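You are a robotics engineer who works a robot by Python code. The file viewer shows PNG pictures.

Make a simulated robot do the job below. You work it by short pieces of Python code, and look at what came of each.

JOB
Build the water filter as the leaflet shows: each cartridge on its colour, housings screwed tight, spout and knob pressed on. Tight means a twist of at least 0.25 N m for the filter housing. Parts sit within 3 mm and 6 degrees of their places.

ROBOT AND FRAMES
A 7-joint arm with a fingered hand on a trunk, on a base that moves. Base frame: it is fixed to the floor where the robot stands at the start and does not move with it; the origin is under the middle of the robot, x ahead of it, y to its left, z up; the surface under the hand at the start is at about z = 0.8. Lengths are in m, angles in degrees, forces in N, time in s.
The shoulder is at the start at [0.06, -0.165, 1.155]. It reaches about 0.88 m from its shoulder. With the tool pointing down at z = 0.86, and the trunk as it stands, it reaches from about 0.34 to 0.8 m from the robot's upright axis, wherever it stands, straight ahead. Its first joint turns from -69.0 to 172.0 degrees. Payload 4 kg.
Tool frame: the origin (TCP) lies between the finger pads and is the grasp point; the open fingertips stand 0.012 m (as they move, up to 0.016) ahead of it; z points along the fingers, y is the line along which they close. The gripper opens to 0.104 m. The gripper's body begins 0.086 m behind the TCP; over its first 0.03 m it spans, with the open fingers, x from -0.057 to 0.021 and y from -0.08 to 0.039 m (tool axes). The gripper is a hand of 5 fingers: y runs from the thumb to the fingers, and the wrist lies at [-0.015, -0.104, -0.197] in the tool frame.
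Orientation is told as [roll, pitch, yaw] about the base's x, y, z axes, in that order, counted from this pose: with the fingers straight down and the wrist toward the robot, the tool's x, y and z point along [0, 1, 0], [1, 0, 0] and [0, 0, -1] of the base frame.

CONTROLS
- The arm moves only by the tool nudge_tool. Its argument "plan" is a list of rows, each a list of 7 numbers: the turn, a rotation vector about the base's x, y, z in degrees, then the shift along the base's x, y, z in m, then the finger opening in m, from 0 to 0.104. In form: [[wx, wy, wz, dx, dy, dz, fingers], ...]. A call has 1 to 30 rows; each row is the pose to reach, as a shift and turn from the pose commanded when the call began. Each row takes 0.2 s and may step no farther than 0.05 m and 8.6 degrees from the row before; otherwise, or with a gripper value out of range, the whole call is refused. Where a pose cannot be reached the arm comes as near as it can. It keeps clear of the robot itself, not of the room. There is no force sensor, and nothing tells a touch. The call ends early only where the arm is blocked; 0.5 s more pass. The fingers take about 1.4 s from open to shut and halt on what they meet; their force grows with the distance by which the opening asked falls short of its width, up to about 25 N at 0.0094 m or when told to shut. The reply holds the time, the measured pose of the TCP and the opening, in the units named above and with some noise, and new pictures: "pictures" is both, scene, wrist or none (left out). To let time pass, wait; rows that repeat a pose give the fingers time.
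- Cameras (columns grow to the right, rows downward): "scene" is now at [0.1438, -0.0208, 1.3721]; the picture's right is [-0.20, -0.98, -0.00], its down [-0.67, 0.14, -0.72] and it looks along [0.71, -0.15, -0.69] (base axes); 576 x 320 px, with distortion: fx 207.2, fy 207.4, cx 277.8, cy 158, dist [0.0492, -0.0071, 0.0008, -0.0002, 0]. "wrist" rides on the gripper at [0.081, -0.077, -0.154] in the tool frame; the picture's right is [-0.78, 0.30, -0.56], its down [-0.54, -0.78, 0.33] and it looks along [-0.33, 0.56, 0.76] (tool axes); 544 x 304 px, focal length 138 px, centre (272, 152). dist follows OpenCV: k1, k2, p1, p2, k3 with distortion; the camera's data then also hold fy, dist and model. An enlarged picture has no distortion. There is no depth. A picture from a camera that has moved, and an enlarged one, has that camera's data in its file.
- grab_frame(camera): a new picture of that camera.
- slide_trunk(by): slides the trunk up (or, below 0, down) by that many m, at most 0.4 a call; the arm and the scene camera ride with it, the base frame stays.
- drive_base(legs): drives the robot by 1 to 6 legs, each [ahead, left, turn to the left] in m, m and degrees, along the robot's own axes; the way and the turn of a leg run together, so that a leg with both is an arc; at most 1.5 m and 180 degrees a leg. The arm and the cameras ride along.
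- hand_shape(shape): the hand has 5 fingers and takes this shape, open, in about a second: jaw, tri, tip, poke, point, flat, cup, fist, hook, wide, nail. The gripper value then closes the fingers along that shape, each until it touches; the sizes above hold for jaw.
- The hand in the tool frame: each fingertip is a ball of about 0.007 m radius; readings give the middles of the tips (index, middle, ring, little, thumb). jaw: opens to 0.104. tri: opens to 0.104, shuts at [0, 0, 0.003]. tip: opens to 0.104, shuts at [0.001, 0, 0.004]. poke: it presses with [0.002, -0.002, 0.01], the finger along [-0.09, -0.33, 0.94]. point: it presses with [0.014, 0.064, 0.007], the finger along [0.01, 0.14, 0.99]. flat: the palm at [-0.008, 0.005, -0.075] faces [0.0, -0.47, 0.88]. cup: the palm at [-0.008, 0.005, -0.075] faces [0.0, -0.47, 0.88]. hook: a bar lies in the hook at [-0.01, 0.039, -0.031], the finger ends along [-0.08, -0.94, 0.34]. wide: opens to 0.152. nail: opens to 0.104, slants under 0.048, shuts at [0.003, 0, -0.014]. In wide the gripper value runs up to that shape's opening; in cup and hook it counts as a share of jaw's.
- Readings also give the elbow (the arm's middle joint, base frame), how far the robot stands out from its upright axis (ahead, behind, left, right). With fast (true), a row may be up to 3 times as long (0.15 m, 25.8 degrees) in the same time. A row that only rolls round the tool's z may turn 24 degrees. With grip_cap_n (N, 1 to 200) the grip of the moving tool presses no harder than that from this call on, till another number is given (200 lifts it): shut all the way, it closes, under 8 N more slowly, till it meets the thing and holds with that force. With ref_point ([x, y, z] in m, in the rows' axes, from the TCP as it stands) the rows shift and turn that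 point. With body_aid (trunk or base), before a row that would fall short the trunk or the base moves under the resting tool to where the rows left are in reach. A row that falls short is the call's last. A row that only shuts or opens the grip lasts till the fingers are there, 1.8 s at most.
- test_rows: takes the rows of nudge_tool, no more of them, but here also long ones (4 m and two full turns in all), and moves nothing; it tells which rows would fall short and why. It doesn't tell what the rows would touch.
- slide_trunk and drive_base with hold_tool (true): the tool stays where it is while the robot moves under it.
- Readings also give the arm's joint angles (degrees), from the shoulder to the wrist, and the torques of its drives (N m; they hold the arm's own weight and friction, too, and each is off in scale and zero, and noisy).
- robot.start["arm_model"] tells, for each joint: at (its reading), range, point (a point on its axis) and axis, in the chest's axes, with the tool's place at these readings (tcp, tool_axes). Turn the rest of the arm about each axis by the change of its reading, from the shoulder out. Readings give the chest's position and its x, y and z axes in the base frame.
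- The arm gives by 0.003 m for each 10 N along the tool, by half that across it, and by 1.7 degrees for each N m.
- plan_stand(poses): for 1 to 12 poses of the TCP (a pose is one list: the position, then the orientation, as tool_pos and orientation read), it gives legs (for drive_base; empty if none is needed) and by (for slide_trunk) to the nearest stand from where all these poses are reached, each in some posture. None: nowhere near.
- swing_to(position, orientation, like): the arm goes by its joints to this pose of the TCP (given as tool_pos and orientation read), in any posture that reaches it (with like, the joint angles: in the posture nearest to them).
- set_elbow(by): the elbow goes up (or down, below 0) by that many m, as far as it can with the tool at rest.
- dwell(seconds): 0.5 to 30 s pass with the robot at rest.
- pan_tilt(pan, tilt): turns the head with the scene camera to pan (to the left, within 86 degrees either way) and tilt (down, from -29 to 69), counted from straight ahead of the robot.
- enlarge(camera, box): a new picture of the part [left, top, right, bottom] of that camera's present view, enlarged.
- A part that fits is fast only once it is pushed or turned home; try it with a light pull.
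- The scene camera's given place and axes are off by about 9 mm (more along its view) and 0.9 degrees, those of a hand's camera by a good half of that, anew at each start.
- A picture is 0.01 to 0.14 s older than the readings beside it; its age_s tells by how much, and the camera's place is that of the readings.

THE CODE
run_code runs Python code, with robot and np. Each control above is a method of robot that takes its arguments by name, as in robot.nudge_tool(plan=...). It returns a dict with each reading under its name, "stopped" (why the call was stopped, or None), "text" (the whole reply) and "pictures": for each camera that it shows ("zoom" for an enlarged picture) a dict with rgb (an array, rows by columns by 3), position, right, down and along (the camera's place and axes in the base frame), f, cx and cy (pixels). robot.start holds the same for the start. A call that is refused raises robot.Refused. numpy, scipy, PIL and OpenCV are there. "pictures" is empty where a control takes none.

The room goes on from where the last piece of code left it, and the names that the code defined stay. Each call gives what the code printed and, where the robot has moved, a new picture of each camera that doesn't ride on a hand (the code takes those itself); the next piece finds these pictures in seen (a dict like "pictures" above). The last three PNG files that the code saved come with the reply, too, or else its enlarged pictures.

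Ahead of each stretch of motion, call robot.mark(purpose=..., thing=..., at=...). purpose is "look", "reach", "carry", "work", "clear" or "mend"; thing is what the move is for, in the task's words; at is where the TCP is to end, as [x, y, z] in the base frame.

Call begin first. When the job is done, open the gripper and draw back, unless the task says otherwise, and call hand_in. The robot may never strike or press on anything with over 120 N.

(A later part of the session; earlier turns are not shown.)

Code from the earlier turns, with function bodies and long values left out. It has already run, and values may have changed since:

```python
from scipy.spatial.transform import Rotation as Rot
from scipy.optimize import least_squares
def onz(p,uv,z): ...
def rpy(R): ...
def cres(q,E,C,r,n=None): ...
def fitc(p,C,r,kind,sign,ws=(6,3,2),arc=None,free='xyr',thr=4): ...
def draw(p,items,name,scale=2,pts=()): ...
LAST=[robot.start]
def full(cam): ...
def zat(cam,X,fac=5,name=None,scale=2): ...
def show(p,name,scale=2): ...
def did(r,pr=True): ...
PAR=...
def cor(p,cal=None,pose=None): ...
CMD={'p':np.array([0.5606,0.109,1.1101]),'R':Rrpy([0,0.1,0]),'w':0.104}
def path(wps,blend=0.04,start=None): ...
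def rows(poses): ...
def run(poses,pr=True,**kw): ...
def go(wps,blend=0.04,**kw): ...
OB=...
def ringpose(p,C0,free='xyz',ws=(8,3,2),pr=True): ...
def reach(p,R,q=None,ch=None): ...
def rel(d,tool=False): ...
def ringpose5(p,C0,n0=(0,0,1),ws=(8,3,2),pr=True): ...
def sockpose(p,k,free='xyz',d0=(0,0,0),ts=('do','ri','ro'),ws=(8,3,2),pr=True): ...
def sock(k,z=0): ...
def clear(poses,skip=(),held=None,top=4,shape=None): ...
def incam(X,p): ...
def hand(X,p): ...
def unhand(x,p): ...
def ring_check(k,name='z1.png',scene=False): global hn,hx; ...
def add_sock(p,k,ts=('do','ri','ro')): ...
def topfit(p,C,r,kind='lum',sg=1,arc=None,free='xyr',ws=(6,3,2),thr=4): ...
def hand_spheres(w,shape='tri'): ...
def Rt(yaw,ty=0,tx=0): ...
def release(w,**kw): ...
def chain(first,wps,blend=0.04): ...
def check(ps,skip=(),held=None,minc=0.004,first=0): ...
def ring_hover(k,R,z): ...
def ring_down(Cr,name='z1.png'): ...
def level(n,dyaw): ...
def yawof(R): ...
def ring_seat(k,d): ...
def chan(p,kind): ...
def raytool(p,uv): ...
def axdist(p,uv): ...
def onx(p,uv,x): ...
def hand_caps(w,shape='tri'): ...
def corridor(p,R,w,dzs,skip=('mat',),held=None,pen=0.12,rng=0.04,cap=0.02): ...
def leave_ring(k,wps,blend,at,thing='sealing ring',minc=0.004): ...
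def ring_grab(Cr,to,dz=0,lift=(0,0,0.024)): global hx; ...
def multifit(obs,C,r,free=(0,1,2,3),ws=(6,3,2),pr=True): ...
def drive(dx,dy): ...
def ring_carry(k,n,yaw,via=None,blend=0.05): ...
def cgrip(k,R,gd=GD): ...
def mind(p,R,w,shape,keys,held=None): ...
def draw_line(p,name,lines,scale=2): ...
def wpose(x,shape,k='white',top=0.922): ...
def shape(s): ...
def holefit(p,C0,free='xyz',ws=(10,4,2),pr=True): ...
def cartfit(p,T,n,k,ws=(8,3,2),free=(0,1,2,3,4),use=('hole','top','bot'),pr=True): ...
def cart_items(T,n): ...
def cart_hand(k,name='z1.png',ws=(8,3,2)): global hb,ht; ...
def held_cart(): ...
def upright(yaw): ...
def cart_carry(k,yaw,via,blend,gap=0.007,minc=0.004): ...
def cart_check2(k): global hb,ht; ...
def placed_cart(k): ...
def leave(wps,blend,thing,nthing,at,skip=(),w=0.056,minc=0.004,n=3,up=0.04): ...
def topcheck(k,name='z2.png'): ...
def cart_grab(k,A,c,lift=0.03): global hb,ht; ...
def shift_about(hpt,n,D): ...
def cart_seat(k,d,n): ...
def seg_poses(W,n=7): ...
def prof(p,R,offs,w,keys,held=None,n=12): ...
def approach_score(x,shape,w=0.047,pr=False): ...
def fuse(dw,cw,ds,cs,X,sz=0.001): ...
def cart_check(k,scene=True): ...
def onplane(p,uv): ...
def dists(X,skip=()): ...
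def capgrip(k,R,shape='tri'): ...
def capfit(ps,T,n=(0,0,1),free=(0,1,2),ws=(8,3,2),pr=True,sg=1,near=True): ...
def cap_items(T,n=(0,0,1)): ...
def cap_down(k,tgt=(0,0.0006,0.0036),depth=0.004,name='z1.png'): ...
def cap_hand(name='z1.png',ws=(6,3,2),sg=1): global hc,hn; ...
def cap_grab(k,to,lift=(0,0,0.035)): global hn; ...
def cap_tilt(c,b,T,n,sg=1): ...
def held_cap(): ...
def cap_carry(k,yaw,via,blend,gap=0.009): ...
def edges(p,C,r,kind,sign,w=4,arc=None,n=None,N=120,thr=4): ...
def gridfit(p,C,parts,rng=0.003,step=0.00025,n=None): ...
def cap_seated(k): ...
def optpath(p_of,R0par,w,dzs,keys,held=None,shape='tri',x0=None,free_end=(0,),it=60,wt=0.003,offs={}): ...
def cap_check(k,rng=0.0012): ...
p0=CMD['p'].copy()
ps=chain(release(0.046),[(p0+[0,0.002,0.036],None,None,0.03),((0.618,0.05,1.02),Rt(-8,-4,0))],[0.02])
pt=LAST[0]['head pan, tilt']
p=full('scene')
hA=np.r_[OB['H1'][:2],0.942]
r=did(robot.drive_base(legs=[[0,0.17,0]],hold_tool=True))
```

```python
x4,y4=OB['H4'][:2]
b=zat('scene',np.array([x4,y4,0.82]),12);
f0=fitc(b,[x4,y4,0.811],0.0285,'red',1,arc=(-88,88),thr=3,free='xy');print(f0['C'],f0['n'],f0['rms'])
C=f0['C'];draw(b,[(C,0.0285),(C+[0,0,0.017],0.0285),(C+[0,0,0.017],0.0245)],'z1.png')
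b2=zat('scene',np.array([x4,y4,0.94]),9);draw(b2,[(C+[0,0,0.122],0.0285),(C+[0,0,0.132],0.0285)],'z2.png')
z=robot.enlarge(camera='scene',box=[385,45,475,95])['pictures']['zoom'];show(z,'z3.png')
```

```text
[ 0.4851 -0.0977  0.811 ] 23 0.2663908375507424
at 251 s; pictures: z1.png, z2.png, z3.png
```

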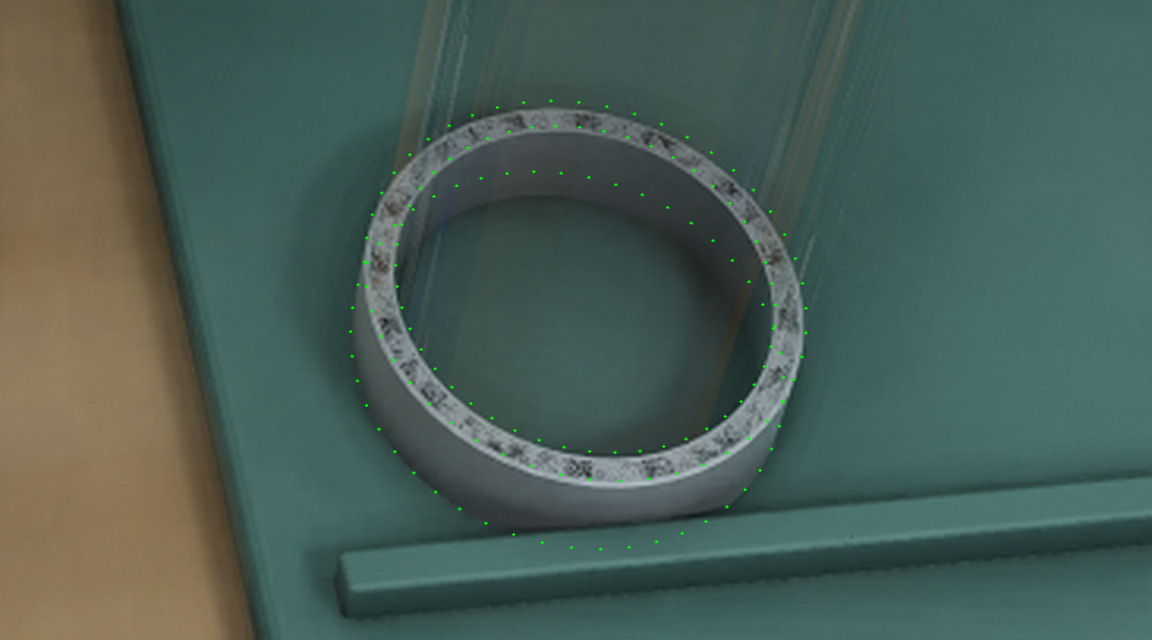

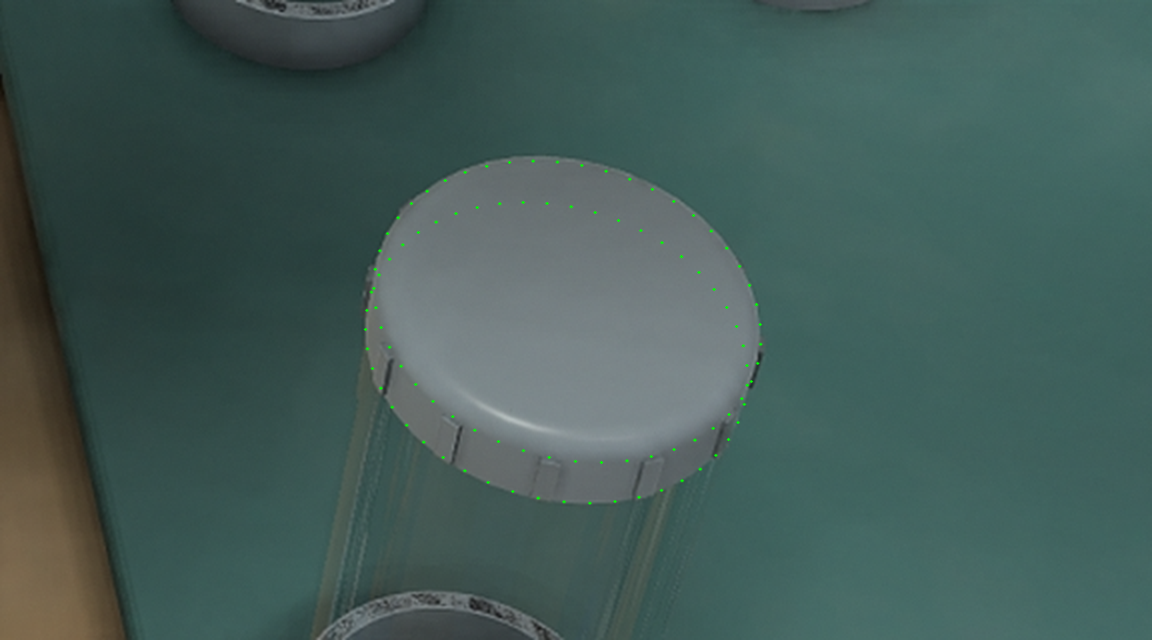

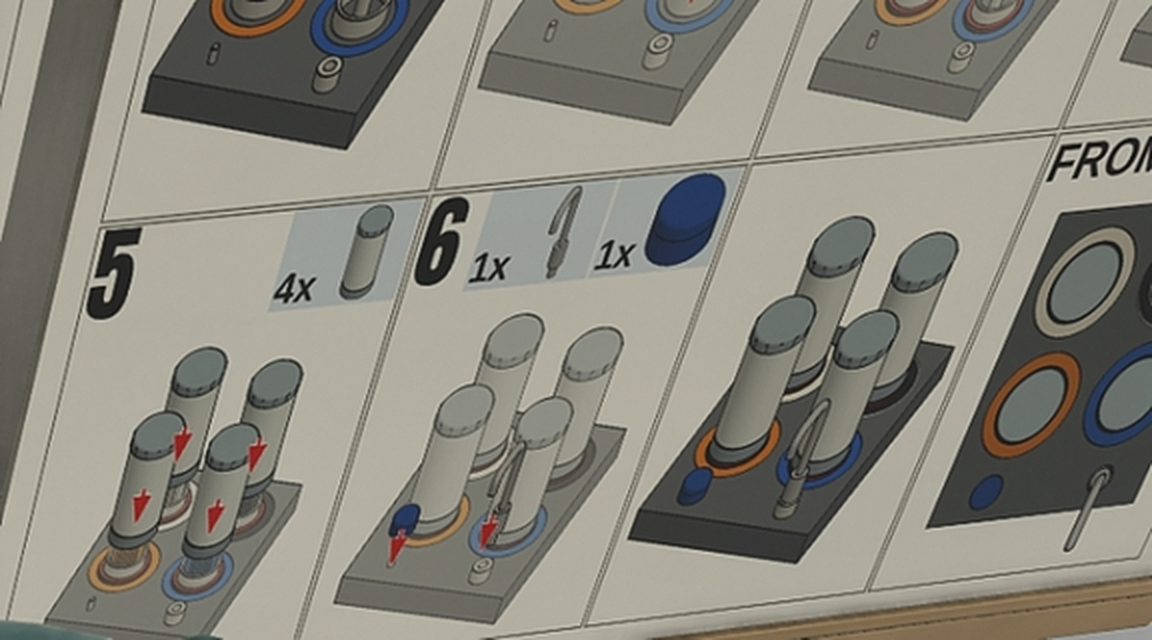

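```python
HP=dict(R=0.0283,ri=0.0245,hc=0.016,hb=0.122,H=0.1355,rho=0.003)
def hfeat(t,B,n,p,P=HP):
    if t=='tf':
        v=cor(p)['position']-(B+n*P['H']);e=np.arcsin(v@n/np.linalg.norm(v))
        return B+n*(P['H']-P['rho']+P['rho']*np.cos(e)),P['R']-P['rho']+P['rho']*np.sin(e)
    dz,r={'cb':(0,P['R']),'co':(P['hc'],P['R']),'ci':(P['hc'],P['ri']),'tn':(P['hb'],P['R']),'ib':(0,P['ri'])}[t]
    return B+n*dz,r
HE={'cb':('any',1,(-80,80)),'co':('lum',1,(-180,180)),'ci':('lum',-1,(-180,180)),'tn':('any',1,(-70,70)),'tf':('any',1,(100,260)),'ib':('any',1,(120,240))}
def hfit(obs,B,n=(0,0,1),free=(0,1),ws=(5,3,2),dims=(),pr=True,arcs={}):
    """obs: list of (picture, features)"""
    x=np.r_[B,np.array(n[:2])/n[2],[HP[d] for d in dims]];N=lambda a:np.r_[a,1]/np.linalg.norm(np.r_[a,1]);free=list(free)+list(range(5,len(x)))
    parts=[(p,t,cor(p)) for p,ts in obs for t in ts];PP=lambda y:{**HP,**dict(zip(dims,y[5:]))}
    for w in ws:
        Es=[edges(p,*hfeat(t,x[:3],N(x[3:5]),p,PP(x)),HE[t][0],HE[t][1],w,arcs.get(t,HE[t][2]),n=N(x[3:5]),N=160,thr=4) for p,t,q in parts]
        def f(v):
            y=x.copy();y[free]=v;return np.concatenate([cres(q,E,*hfeat(t,y[:3],N(y[3:5]),p,PP(y)),N(y[3:5])) for (p,t,q),E in zip(parts,Es) if len(E)])
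        s=least_squares(f,x[free],loss='cauchy',f_scale=0.4,x_scale=np.array([0.001]*3+[0.01]*2+[0.001]*len(dims))[free]);x[free]=s.x
    if pr: print('housing bottom',x[:3],'tilt',np.degrees(x[3:5]).round(2),dict(zip(dims,x[5:].round(5))),[len(E) for E in Es],'med',np.median(np.abs(s.fun)).round(2))
    return x[:3],N(x[3:5])
def hitems(B,n,p,ts=('cb','co','ci','tn','tf')): return [(*hfeat(t,B,n,p),n) for t in ts]
B,n=hfit([(b,('cb','co','ci','ib')),(b2,('tn','tf'))],np.array([0.4851,-0.0982,0.8112]),dims=('R','ri','hc','hb','H'))
for k in ('H1','H2','H3'):
    X=np.r_[OB[k][:2],0.8112];bb=zat('scene',X+[0,0,0.01],12);bt=zat('scene',X+[0,0,0.13],10)
    hfit([(bb,('cb','co','ci','ib')),(bt,('tn','tf'))],X,dims=('R','ri','hc','hb','H'))
```

```text
housing bottom [ 0.4852 -0.0977  0.8112] tilt [0. 0.] {'R': np.float64(0.02848), 'ri': np.float64(0.0245), 'hc': np.float64(0.01513), 'hb': np.float64(0.1214), 'H': np.float64(0.13471)} [37, 159, 160, 24, 60, 71] med 0.28
housing bottom [ 0.6729 -0.147   0.8112] tilt [0. 0.] {'R': np.float64(0.02849), 'ri': np.float64(0.02444), 'hc': np.float64(0.01505), 'hb': np.float64(0.12137), 'H': np.float64(0.13449)} [27, 158, 160, 8, 59, 71] med 0.27
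housing bottom [ 0.6599 -0.2545  0.8112] tilt [0. 0.] {'R': np.float64(0.0285), 'ri': np.float64(0.02445), 'hc': np.float64(0.01508), 'hb': np.float64(0.12125), 'H': np.float64(0.13448)} [52, 160, 160, 42, 60, 71] med 0.28
housing bottom [ 0.6021 -0.3624  0.8112] tilt [0. 0.] {'R': np.float64(0.02849), 'ri': np.float64(0.02447), 'hc': np.float64(0.01515), 'hb': np.float64(0.1213), 'H': np.float64(0.13444)} [51, 160, 160, 34, 56, 11] med 0.31
at 255 s; pictures: 662_zoom.png, 663_zoom.png, 664_zoom.png
```

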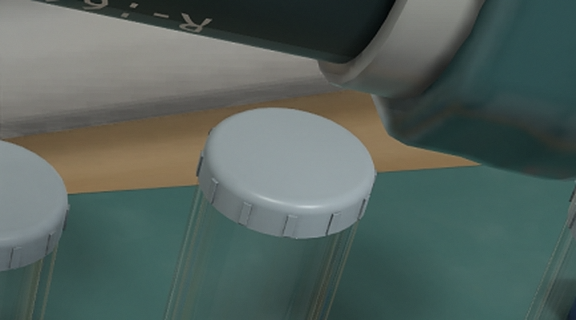

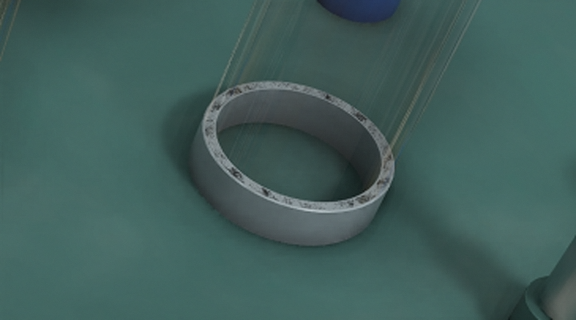

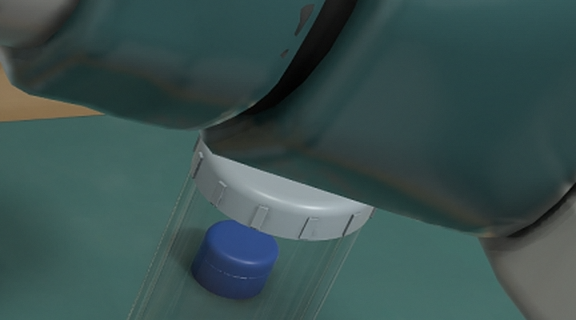

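```python
HP.update(R=0.0285,ri=0.02447,hc=0.0151,hb=0.1213,H=0.1345)
for k,xy in (('H1',(0.6729,-0.147)),('H2',(0.6599,-0.2545)),('H3',(0.6021,-0.3624)),('H4',(0.4852,-0.0977))): OB[k][:2]=xy
def hgrip(k,R): return np.r_[OB[k][:2],0.8112+HP['H']-0.0078]-R@[0,-0.001,0.0038]
R=Rt(-12);g=hgrip('H1',R);print(g,clear([(g,R,0.076)],skip=()))
robot.mark(purpose='reach',thing='filter housing',at=list(map(float,g)))
ps=path([(g+[-0.005,0.01,0.07],R,0.076),(g+[0,0,0.026],R,None,0.02)],0.035);check(ps);r=run(ps);print(r['fingertips'])
X=np.r_[OB['H1'][:2],0.8112];c=zat('wrist',X+[0,0,0.09],3.2)
B,n=hfit([(c,('cb','co','ci','tn','tf'))],X,free=(0,1,2));draw(c,hitems(B,n,c),'z1.png');print(hand(B+n*HP['H'],c),hand(B,c))
```

```text
[ 0.6739 -0.1472  0.9417] [('H1', (0.0042, 0)), ('H2', (0.042, 0)), ('ledge', (0.0479, 0)), ('H4', (0.1053, 0))]
9 rows: every row is in reach | [('H1', (0.0133, 8)), ('ledge', (0.0487, 8)), ('c_black', (0.0572, 0)), ('H2', (0.0639, 8))]
t 257.9 pos [0.6753, -0.1458, 0.9683] ori [0.4, -0.1, -12.1] w 0.0788 err mm [1.4 1.4 0.6] deg [ 0.4 -0.2 -0.1] 
  q [80.4, 60.0, -77.9, 93.1, -121.8, 67.7, -131.0] tq [18.62, 0.33, 9.71, 0.8, -0.37, -0.39, 0.28] chz 1.1734
[[0.0085, 0.0455, 0.0041], [-0.0088, 0.0451, 0.0046], [-0.0239, -0.0063, -0.0554], [-0.0358, -0.0078, -0.0611], [0.0, -0.0461, 0.0033]]
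housing bottom [ 0.6737 -0.1459  0.8103] tilt [0. 0.] {} [52, 117, 130, 62, 71] med 0.34
[-0.0008  0.0002  0.0237] [-0.0014 -0.      0.1582]
at 258 s; pictures: scene, z1.png
```

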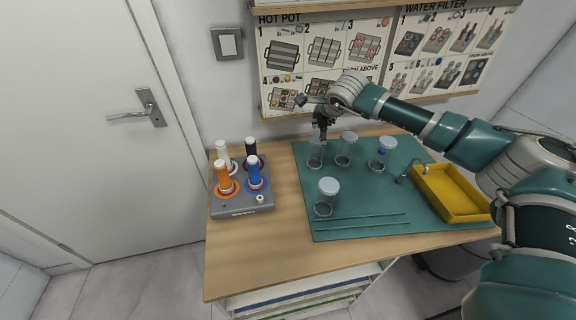

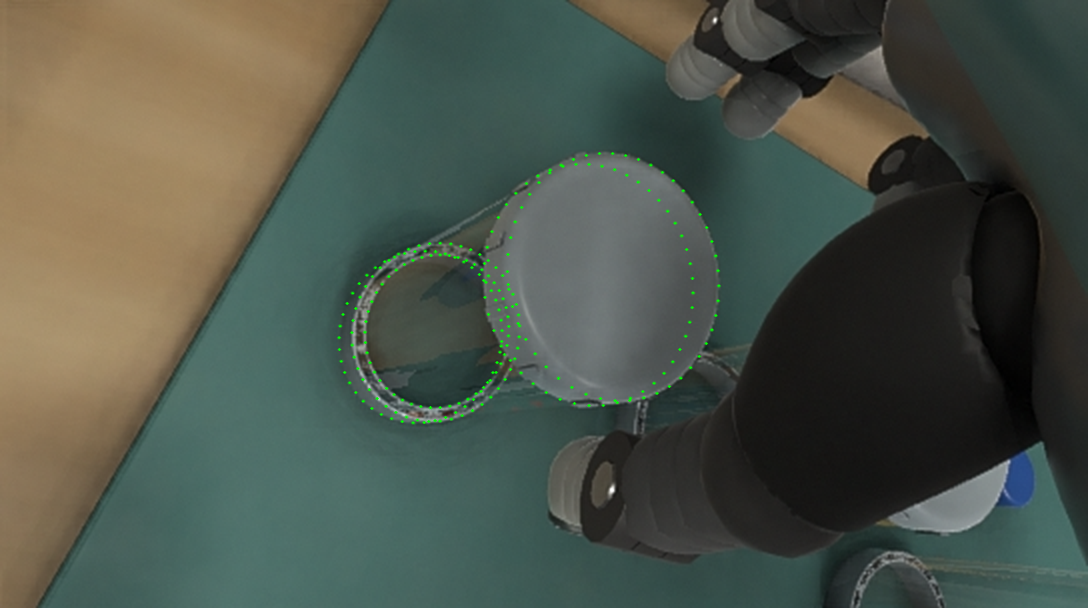

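```python
def h_down(k,B,n,c):
    D=CMD['R']@(hand(B+n*HP['H'],c)-[0,-0.001,-0.004])
    r=go([(rel([D[0],D[1],D[2]+0.01]),None,None,0.014),(rel(D),None,None,0.006)],0.003)
    c=zat('wrist',B+[0,0,0.09],3.2);B,n=hfit([(c,('cb','co','ci','tn','tf'))],B,free=(0,1,2));t=hand(B+n*HP['H'],c);print('top in hand',t);return B,n,c,t
def h_inhand(ts=('cb','co','ci','tn','tf')):
    global hB,hN
    p=np.array(LAST[0]['tool_pos']);c=zat('wrist',p-[0,0,0.045],3.0);B=unhand(hB,c);n=unhand(hB+hN,c)-B
    B,n=hfit([(c,ts)],B,n,free=(0,1,2,3,4),arcs={'co':(-120,120),'ci':(-120,120)});hB=hand(B,c);hN=hand(B+n,c)-hB
    print('in hand: bottom',hB,'top',hB+hN*HP['H'],'axis',hN);draw(c,hitems(B,n,c),'z1.png')
    b=zat('scene',B+[0,0,0.065],4.5);Bs,ns=hfit([(b,('cb','co','ci','tn'))],B,n,free=(0,1,3,4));draw(b,hitems(Bs,ns,b),'z2.png');return B,n,Bs,ns
B,n,c,t=h_down('H1',B,n,c)
if np.hypot(t[0],t[1]+0.001)<0.002:
    hB=hand(B,c);hN=hand(B+n,c)-hB
    r=run([(CMD['p'],CMD['R'],0.0)],grip_cap_n=12);print(r['fingertips']);OB.pop('H1')
    robot.mark(purpose='carry',thing='filter housing',at=list(map(float,sock('white',0.975))))
    r=go([(rel([0,0,0.04]),None,None,0.02)]);print(r['fingertips']);out=h_inhand()
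```

```text
t 259.0 pos [0.6756, -0.1466, 0.9413] ori [0.4, -0.1, -12.0] w 0.0788 err mm [0.7 1.7 1.3] deg [ 0.4 -0.2  0. ] 
  q [77.7, 59.8, -78.8, 92.4, -123.7, 64.7, -129.9] tq [17.96, 0.77, 9.45, 0.83, -0.45, -0.6, 0.25] chz 1.1734
housing bottom [ 0.6738 -0.1466  0.8103] tilt [0. 0.] {} [47, 128, 156, 59, 52] med 0.38
top in hand [ 0.0007 -0.0009 -0.0036]
t 260.7 pos [0.6755, -0.1468, 0.9413] ori [0.4, -0.1, -12.0] w 0.0499 err mm [0.6 1.5 1.3] deg [ 0.4 -0.2  0. ] 
  q [77.7, 59.9, -78.8, 92.5, -123.7, 64.7, -129.8] tq [17.6, 0.77, 9.68, 1.27, -0.43, -0.57, 0.27] chz 1.1734
[[0.0088, 0.0291, 0.0045], [-0.0089, 0.0281, 0.0037], [-0.0253, -0.006, -0.0569], [-0.0366, -0.0084, -0.063], [-0.0003, -0.0386, 0.0026]]
t 261.8 pos [0.676, -0.1471, 0.9811] ori [0.4, -0.1, -12.0] w 0.0469 err mm [1.1 1.2 1.1] deg [ 0.4 -0.2  0. ] 
  q [81.3, 59.8, -77.0, 92.6, -120.9, 69.1, -132.1] tq [18.23, -0.65, 10.38, 0.07, -0.48, -0.64, 0.33] chz 1.1734
[[0.0087, 0.0283, 0.0042], [-0.0088, 0.0261, 0.0043], [-0.0251, -0.0056, -0.0642], [-0.0376, -0.0061, -0.07], [0.0004, -0.0367, 0.0027]]
housing bottom [ 0.6747 -0.148   0.8492] tilt [-1.14  0.81] {} [69, 99, 103, 55, 53] med 0.29
in hand: bottom [-0.0011 -0.0023  0.1313] top [ 0.0008 -0.0051 -0.0031] axis [ 0.0144 -0.0206 -0.9997]
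housing bottom [ 0.674  -0.1486  0.8492] tilt [-0.63  0.76] {} [71, 150, 126, 58] med 0.3
at 262 s; pictures: scene, z1.png, z2.png
```

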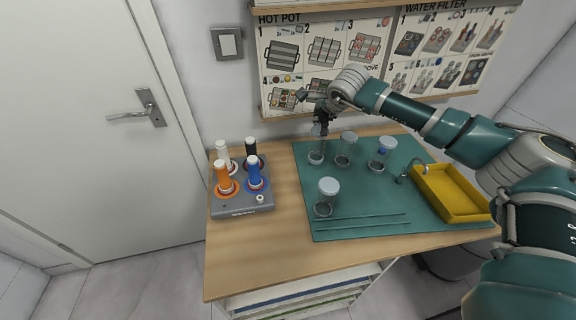

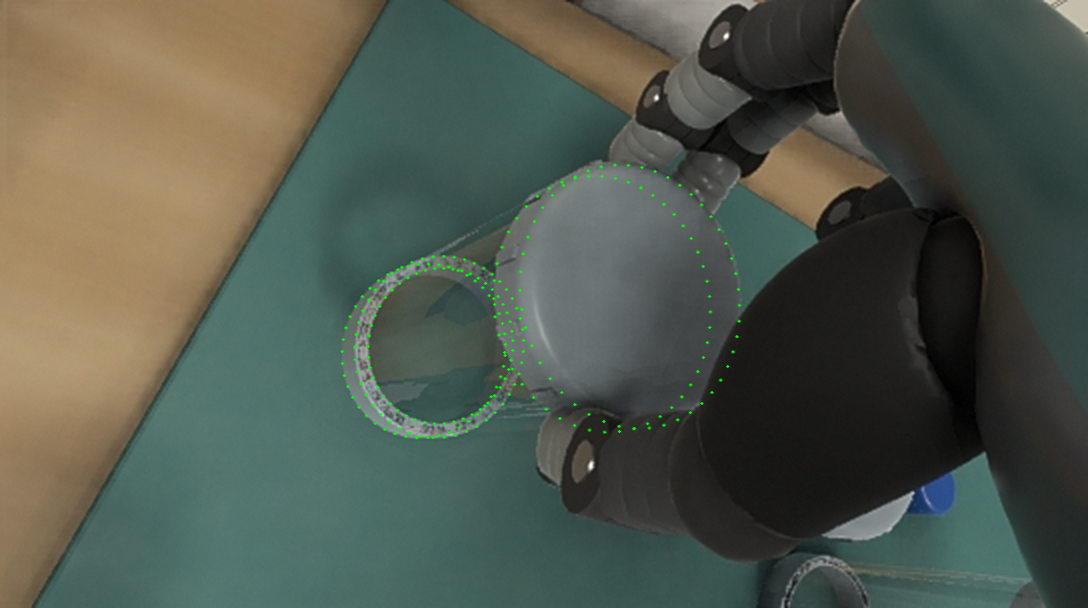

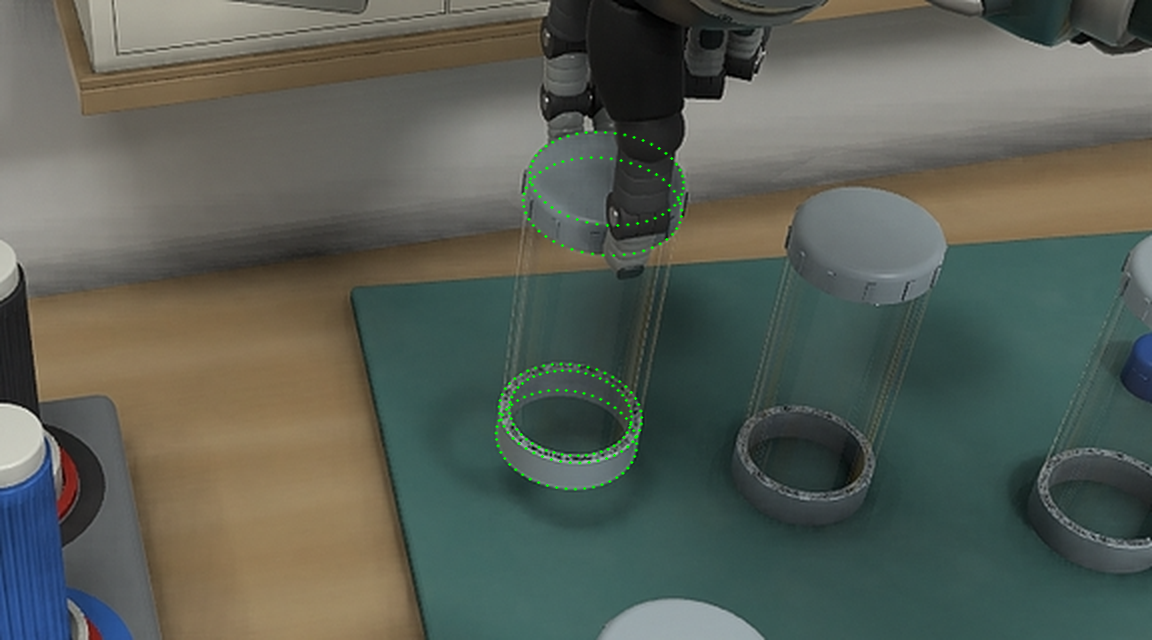

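```python
def held_h():
    u=np.cross(hN,[0,1,0]);u/=np.linalg.norm(u);v=np.cross(hN,u)
    return np.array([np.r_[hB+hN*z+0.0265*(np.cos(a)*u+np.sin(a)*v),0.002] for z in (0.002,0.03,0.06,0.09,0.13) for a in np.linspace(0,6.283,20,endpoint=False)])
def h_pose(k,zb_,yaw):
    R=level(CMD['R']@hN,yaw-yawof(CMD['R']));return sock(k,zb_)-R@hB+np.array([0.0003,0.0003,0]),R
hN=hN+np.array([0,0.003,0]);hN/=np.linalg.norm(hN)
p,R=h_pose('white',0.972,33);p0=CMD['p'].copy()
ps=path([((0.678,-0.13,1.125),None),(p+[-0.003,-0.01,0.022],R),(p,None,None,0.015)],[0.07,0.02])
check(ps,held=held_h())
print(robot.test_rows(plan=rows(ps[::3]+[ps[-1],(p-[0,0,0.11],R,0),(p-[0,0,0.125],R,0)]+[(sock('white',0.847)-Rot.from_euler('z',-a,degrees=True).as_matrix()@R@hB,Rot.from_euler('z',-a,degrees=True).as_matrix()@R,0) for a in range(10,131,10)]))['text'])
r=run(ps);print(r['fingertips'],r["joints allow a turn about the tool's z of"])
B,n,Bs,ns=h_inhand()
```

```text
13 rows: every row is in reach | [('c_white', (0.0137, 12)), ('c_black', (0.0332, 7)), ('c_orange', (0.0484, 12)), ('mat', (0.0486, 0))]
would fall short: row 21 (row 21: the arm is stretched; short by 0.001 m and 9.0 degrees; no clear posture reaches the last pose from here; it does with the base 0.1 m ahead and 0.0 to the left; it does with the tool turned by [18.0, -24.0, 0.0] degrees about the base axes; with body_aid the robot looks for a place from which the rows are in reach)
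fingertips at the last pose, as now bent (base frame): [[0.731, 0.141, 0.974], [0.713, 0.144, 0.974], [0.7, 0.178, 1.042], [0.688, 0.18, 1.048], [0.73, 0.207, 0.976]]
t 264.9 pos [0.7311, 0.1772, 1.1037] ori [1.3, 0.9, 32.9] w 0.0466 err mm [1.1 1.5 0.4] deg [ 0.5  0.2 -0.1] 
  q [93.9, 18.8, -72.1, 65.0, -101.8, 73.3, -166.7] tq [24.05, -0.87, 8.51, 1.49, -0.02, -0.81, 0.31] chz 1.173
[[0.0087, 0.0283, 0.0042], [-0.0088, 0.0261, 0.0043], [-0.0246, -0.0053, -0.0651], [-0.0376, -0.0061, -0.07], [0.0004, -0.0367, 0.0027]] [100.0, 0.0]
housing bottom [0.727  0.1767 0.9742] tilt [ 0.14 -0.29] {} [66, 97, 90, 55, 50] med 0.32
in hand: bottom [-0.0015 -0.0024  0.1307] top [ 0.0012 -0.0048 -0.0037] axis [ 0.02   -0.0176 -0.9996]
housing bottom [0.728  0.1754 0.9742] tilt [-1.06 -0.31] {} [40, 37, 101, 56] med 0.88
at 265 s; pictures: scene, z1.png, z2.png
```

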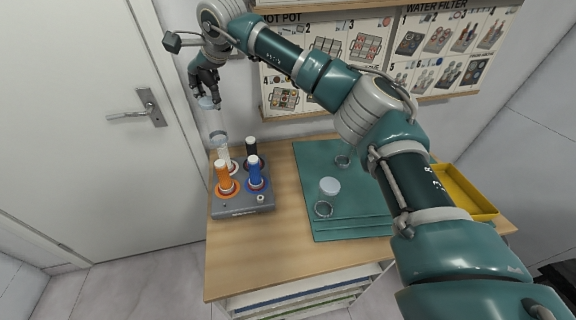

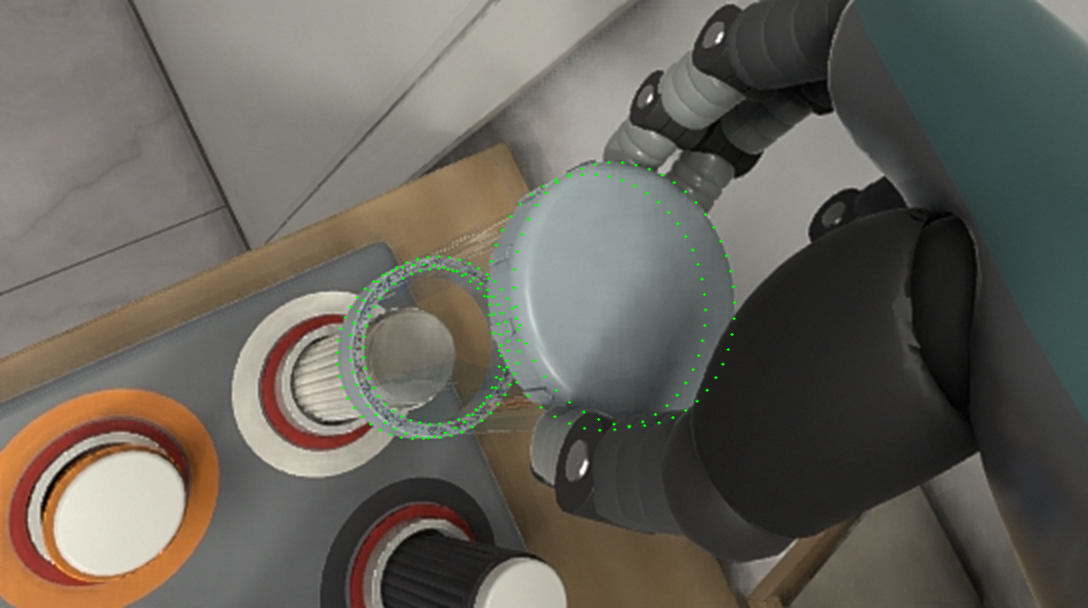

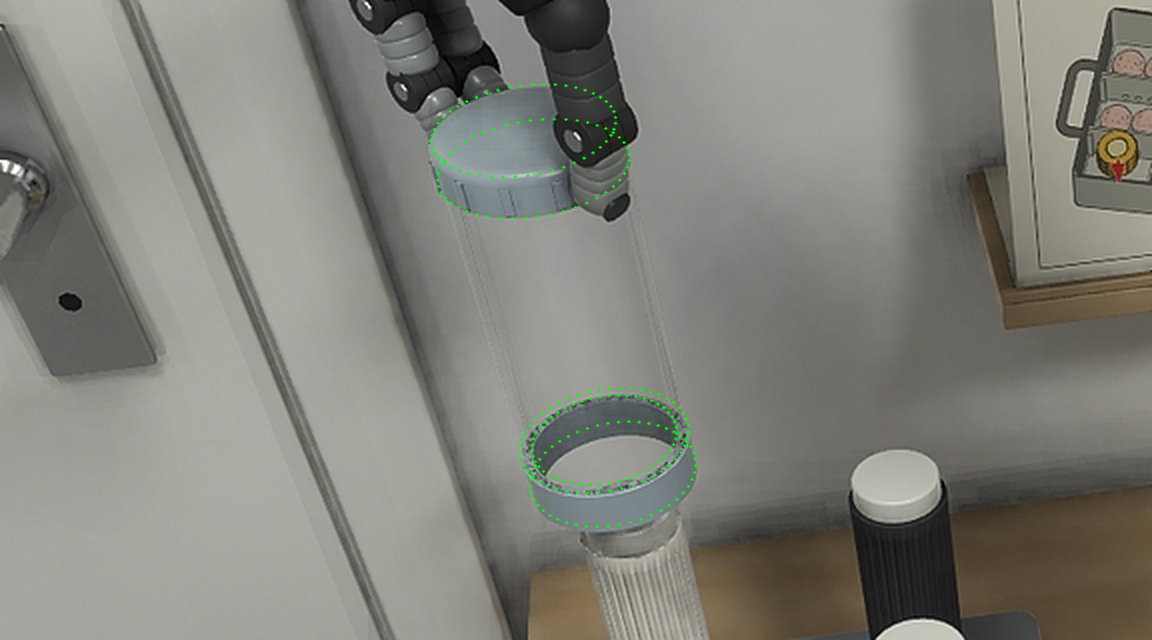

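```python
def h_check(k,pr=True):
    global hB,hN
    p=np.array(LAST[0]['tool_pos']);cw=zat('wrist',p-[0,0,0.045],3.0);B=unhand(hB,cw);n=unhand(hB+hN,cw)-B
    B,n=hfit([(cw,('cb','co','ci','tn','tf'))],B,n,free=(0,1,2,3,4),arcs={'co':(-120,120),'ci':(-120,120)},ws=(3,2));hB=hand(B,cw);hN=hand(B+n,cw)-hB
    print('in hand: bottom',hB,'top',hB+hN*HP['H'],'axis',hN)
    c=zat('wrist',sock(k,0.855),7);b=zat('scene',sock(k,0.86),10)
    return cw,c,b,B,n
ps=path([(rel([-0.0008,-0.0015,-0.015]),None,None,0.012),(rel([-0.0008,-0.0015,-0.108]),None,None,0.022)],0.005)
print(clear(ps,skip=('c_white','boss_white','pin_white'),held=held_h()));r=run(ps);print(r['fingertips'])
cw,c,b,B,n=h_check('white');draw(cw,hitems(B,n,cw),'z3.png');show(c,'z1.png');show(b,'z2.png')
```

```text
[('base', (0.0244, 6)), ('boss_orange', (0.0409, 6)), ('boss_black', (0.0427, 6)), ('c_orange', (0.0458, 6))]
t 266.7 pos [0.7311, 0.1753, 0.9964] ori [1.3, 0.8, 32.9] w 0.0466 err mm [1.9 1.1 1.1] deg [ 0.5  0.1 -0.1] 
  q [84.5, 21.7, -76.0, 70.4, -107.3, 64.0, -163.9] tq [23.76, -1.83, 9.09, 1.03, -0.09, -0.83, 0.23] chz 1.173
[[0.0087, 0.0283, 0.0042], [-0.0088, 0.0261, 0.0043], [-0.0246, -0.0053, -0.0651], [-0.0376, -0.0061, -0.07], [0.0004, -0.0367, 0.0027]]
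housing bottom [0.7251 0.1745 0.8661] tilt [ 0.03 -0.3 ] {} [69, 48, 93, 53, 49] med 0.35
in hand: bottom [-0.0015 -0.0024  0.1308] top [ 0.0012 -0.0049 -0.0037] axis [ 0.0205 -0.0181 -0.9996]
at 267 s; pictures: scene, z3.png, z1.png, z2.png
```

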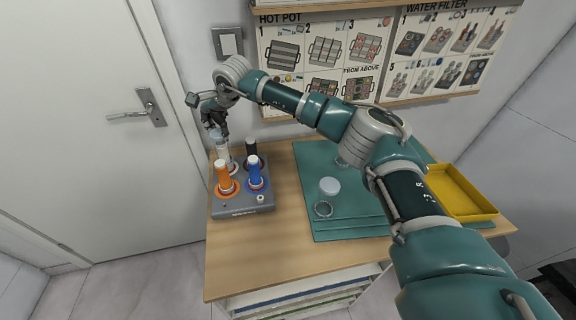

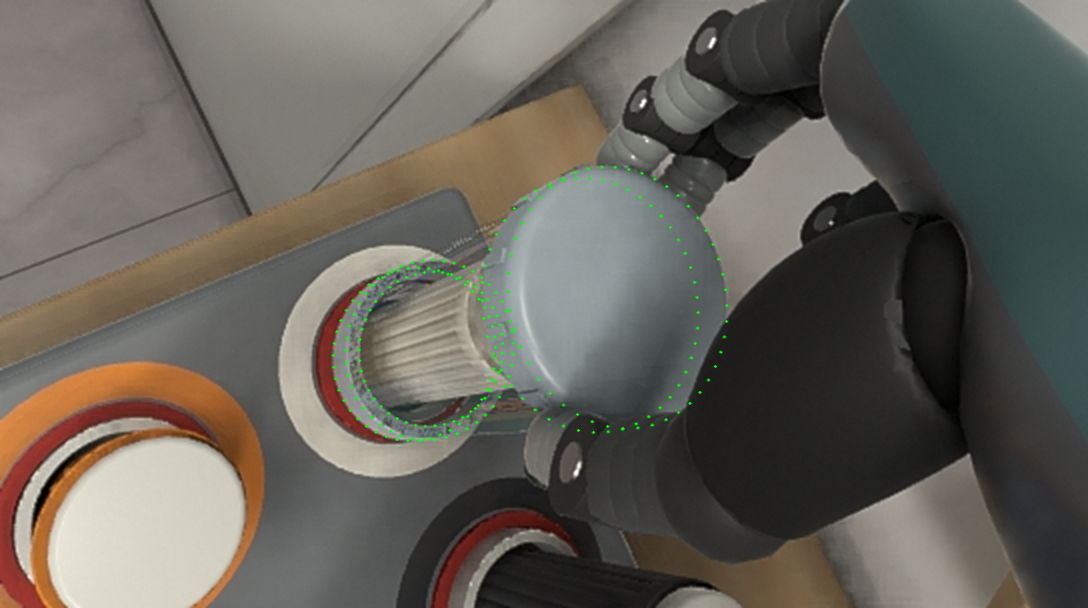

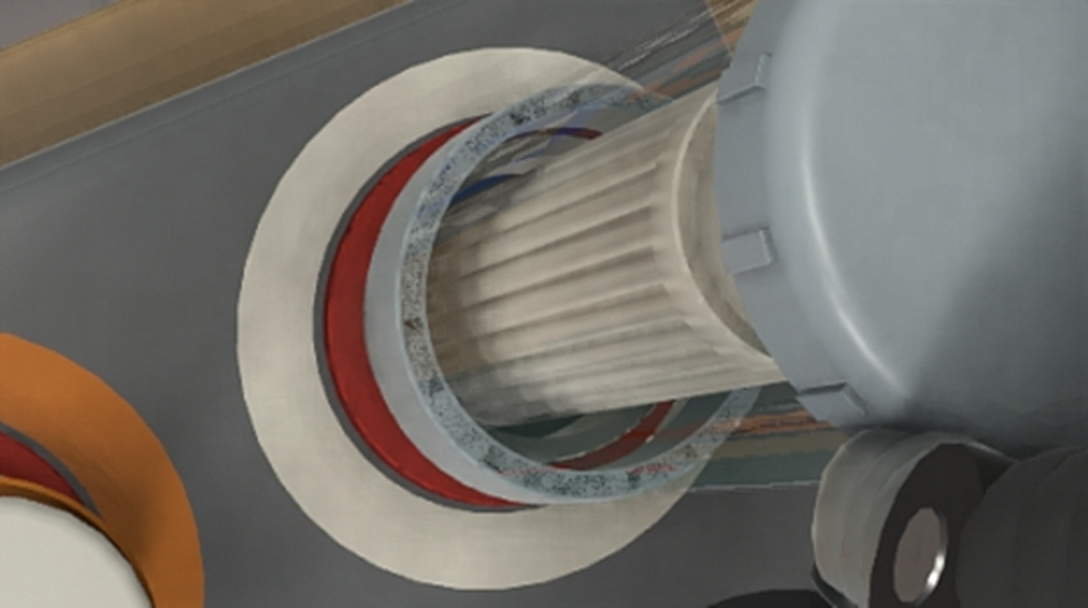

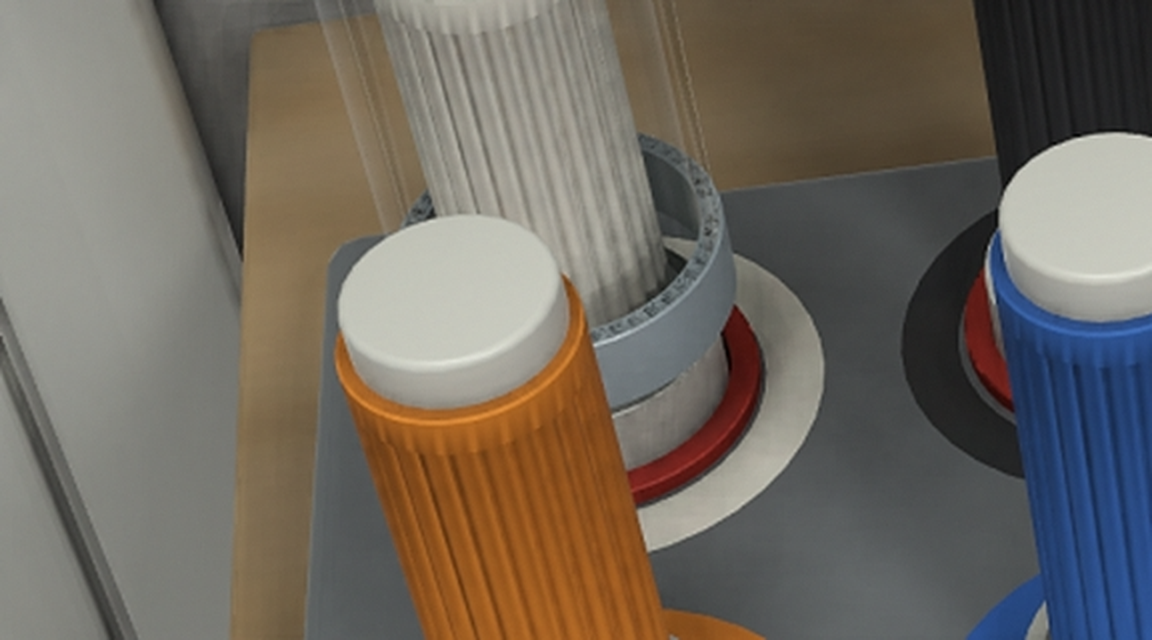

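```python
def h_off(k,c,b,B,n,sarc=(-90,90),carc=(-80,80),draws=True):
    zb=PAR['zb']
    S=sockpose(c,k,free='xyz',ts=('do',),pr=False);S0=np.r_[S[:2],S[2]-PAR['hr']]
    Bw,q1=gridfit(c,B,[(0,HP['R'],(-80,80),1),(HP['hc'],HP['R'],(-100,100),0.6),(HP['hc'],HP['ri'],(-100,100),0.6)],rng=0.0015,n=n)
    Sb=sockpose(b,k,free='xy',ts=('do',),pr=False);Sb0=np.r_[Sb[:2],zb]
    Bb,q2=gridfit(b,Sb0+Bw-S0,[(0,HP['R'],carc,1),(HP['hc'],HP['R'],sarc,0.6),(HP['hc'],HP['ri'],sarc,0.6)],rng=0.003,n=n)
    dw=Bw-S0;ds=Bb-Sb0;f=fuse(dw,c,ds,b,S0,sz=0.002)
    print('bottom - plate mm: wrist',(dw*1e3).round(1),'scene',(ds*1e3).round(1),'fused',(f*1e3).round(1),q1,q2,'| socket seen at',((S0-sock(k,zb))*1e3).round(1),((Sb0-sock(k,zb))*1e3).round(1))
    if draws:
        draw(c,hitems(Bw,n,c,('cb','co','ci'))+[(S0,PAR['r_do']),(S0+[0,0,0.0015],PAR['r_go'])],'z1.png');draw(b,hitems(Bb,n,b,('cb','co','ci'))+[(Sb0,PAR['r_do']),(Sb0+[0,0,0.0015],PAR['r_go'])],'z2.png')
    return f
d=h_off('white',c,b,B,n,sarc=(0,150),carc=(5,85))
```

```text
bottom - plate mm: wrist [-1.2 -0.5 26.2] scene [-1.3 -0.6 26.2] fused [-1.2 -0.5 26.1] 1.74 1.71 | socket seen at [ 1.1  1.5 -0.2] [-0.1  0.2  0. ]
at 267 s; pictures: z1.png, z2.png
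```

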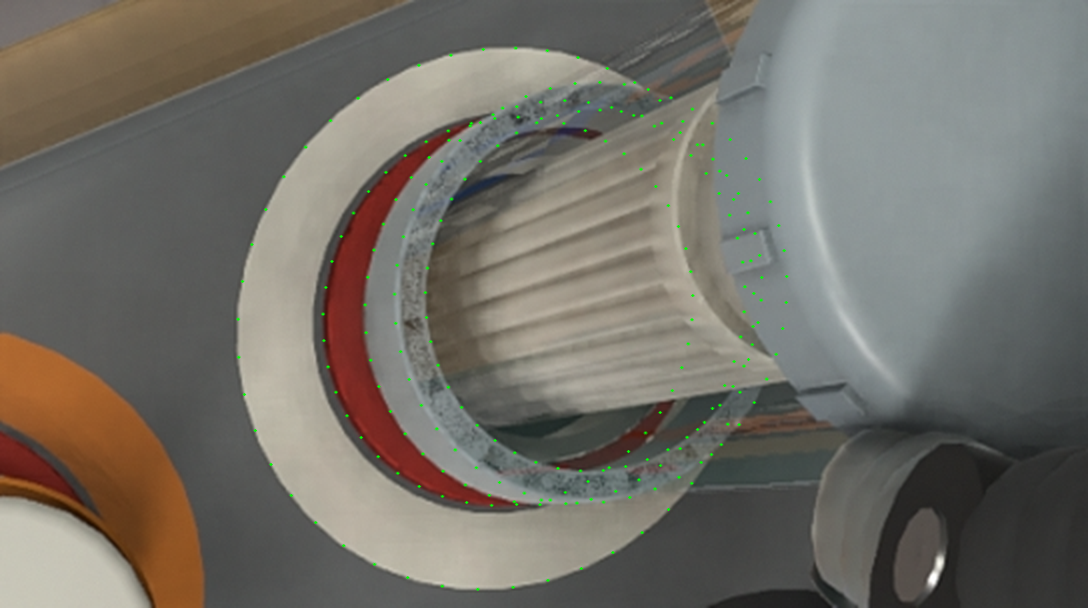

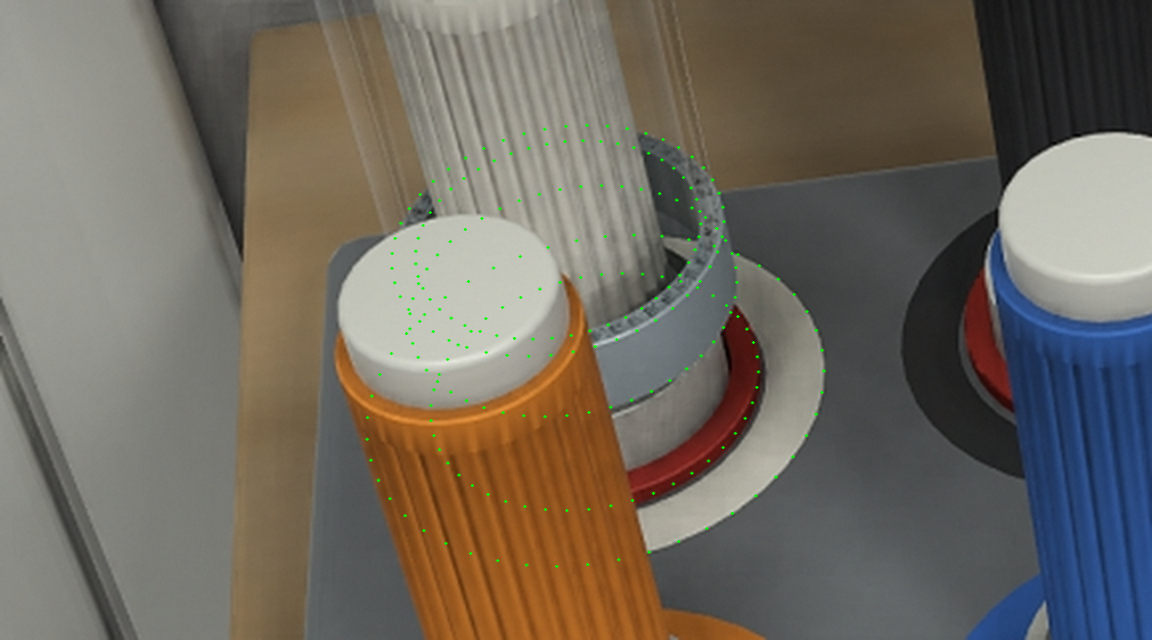

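```python
robot.mark(purpose='carry',thing='filter housing',at=list(map(float,rel([-d[0],-d[1],-0.016]))))
z26=CMD['p'][2];hgt=d[2]
r=go([(rel([-d[0],-d[1],-0.005]),None,None,0.005),(rel([-d[0],-d[1],-0.0125]),None,None,0.004)],0.002)
def zerr(): return LAST[0]['tool_pos'][2]-CMD['p'][2]
print('commanded height',hgt-(z26-CMD['p'][2]))
while zerr()<0.0022 and r['joint torques'][0]>21.8 and hgt-(z26-CMD['p'][2])>0.005:
    r=go([(rel([0,0,-0.0035]),None,None,0.004)]);print('commanded height',hgt-(z26-CMD['p'][2]))
print(r['fingertips'])
cw,c,b,B,n=h_check('white');d=h_off('white',c,b,B,n,sarc=(0,150),carc=(5,85))
```

```text
t 267.5 pos [0.7314, 0.1761, 0.9834] ori [1.3, 0.8, 32.9] w 0.0466 err mm [1.  1.3 0.6] deg [ 0.5  0.1 -0.1] 
  q [83.4, 21.6, -76.5, 70.1, -107.9, 62.8, -164.0] tq [23.79, -1.51, 9.23, 1.93, 0.08, -0.62, 0.24] chz 1.173
commanded height 0.013603255832705548
t 267.9 pos [0.7314, 0.1759, 0.9831] ori [1.4, 0.7, 33.0] w 0.0466 err mm [1.  1.1 3.8] deg [ 0.6  0.1 -0. ] 
  q [83.3, 21.6, -76.5, 70.0, -107.9, 62.7, -164.1] tq [21.46, -1.51, 8.32, 0.86, -0.08, -0.33, 0.12] chz 1.1743
commanded height 0.010103255832705601
[[0.0087, 0.0283, 0.0042], [-0.0088, 0.0261, 0.0043], [-0.0246, -0.0053, -0.0651], [-0.0376, -0.0061, -0.07], [0.0004, -0.0367, 0.0027]]
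housing bottom [0.7271 0.1749 0.8531] tilt [0.2 0. ] {} [69, 31, 98, 50, 50] med 0.28
in hand: bottom [-0.0019 -0.0029  0.1308] top [ 0.0012 -0.0045 -0.0037] axis [ 0.0235 -0.0118 -0.9997]
bottom - plate mm: wrist [ 0.1 -0.  12.7] scene [ 0.3  0.1 12.7] fused [ 0.  0. 13.] 1.77 1.76 | socket seen at [1.7 1.3 0.3] [-0.1  0.2  0. ]
at 268 s; pictures: scene, z1.png, z2.png
```

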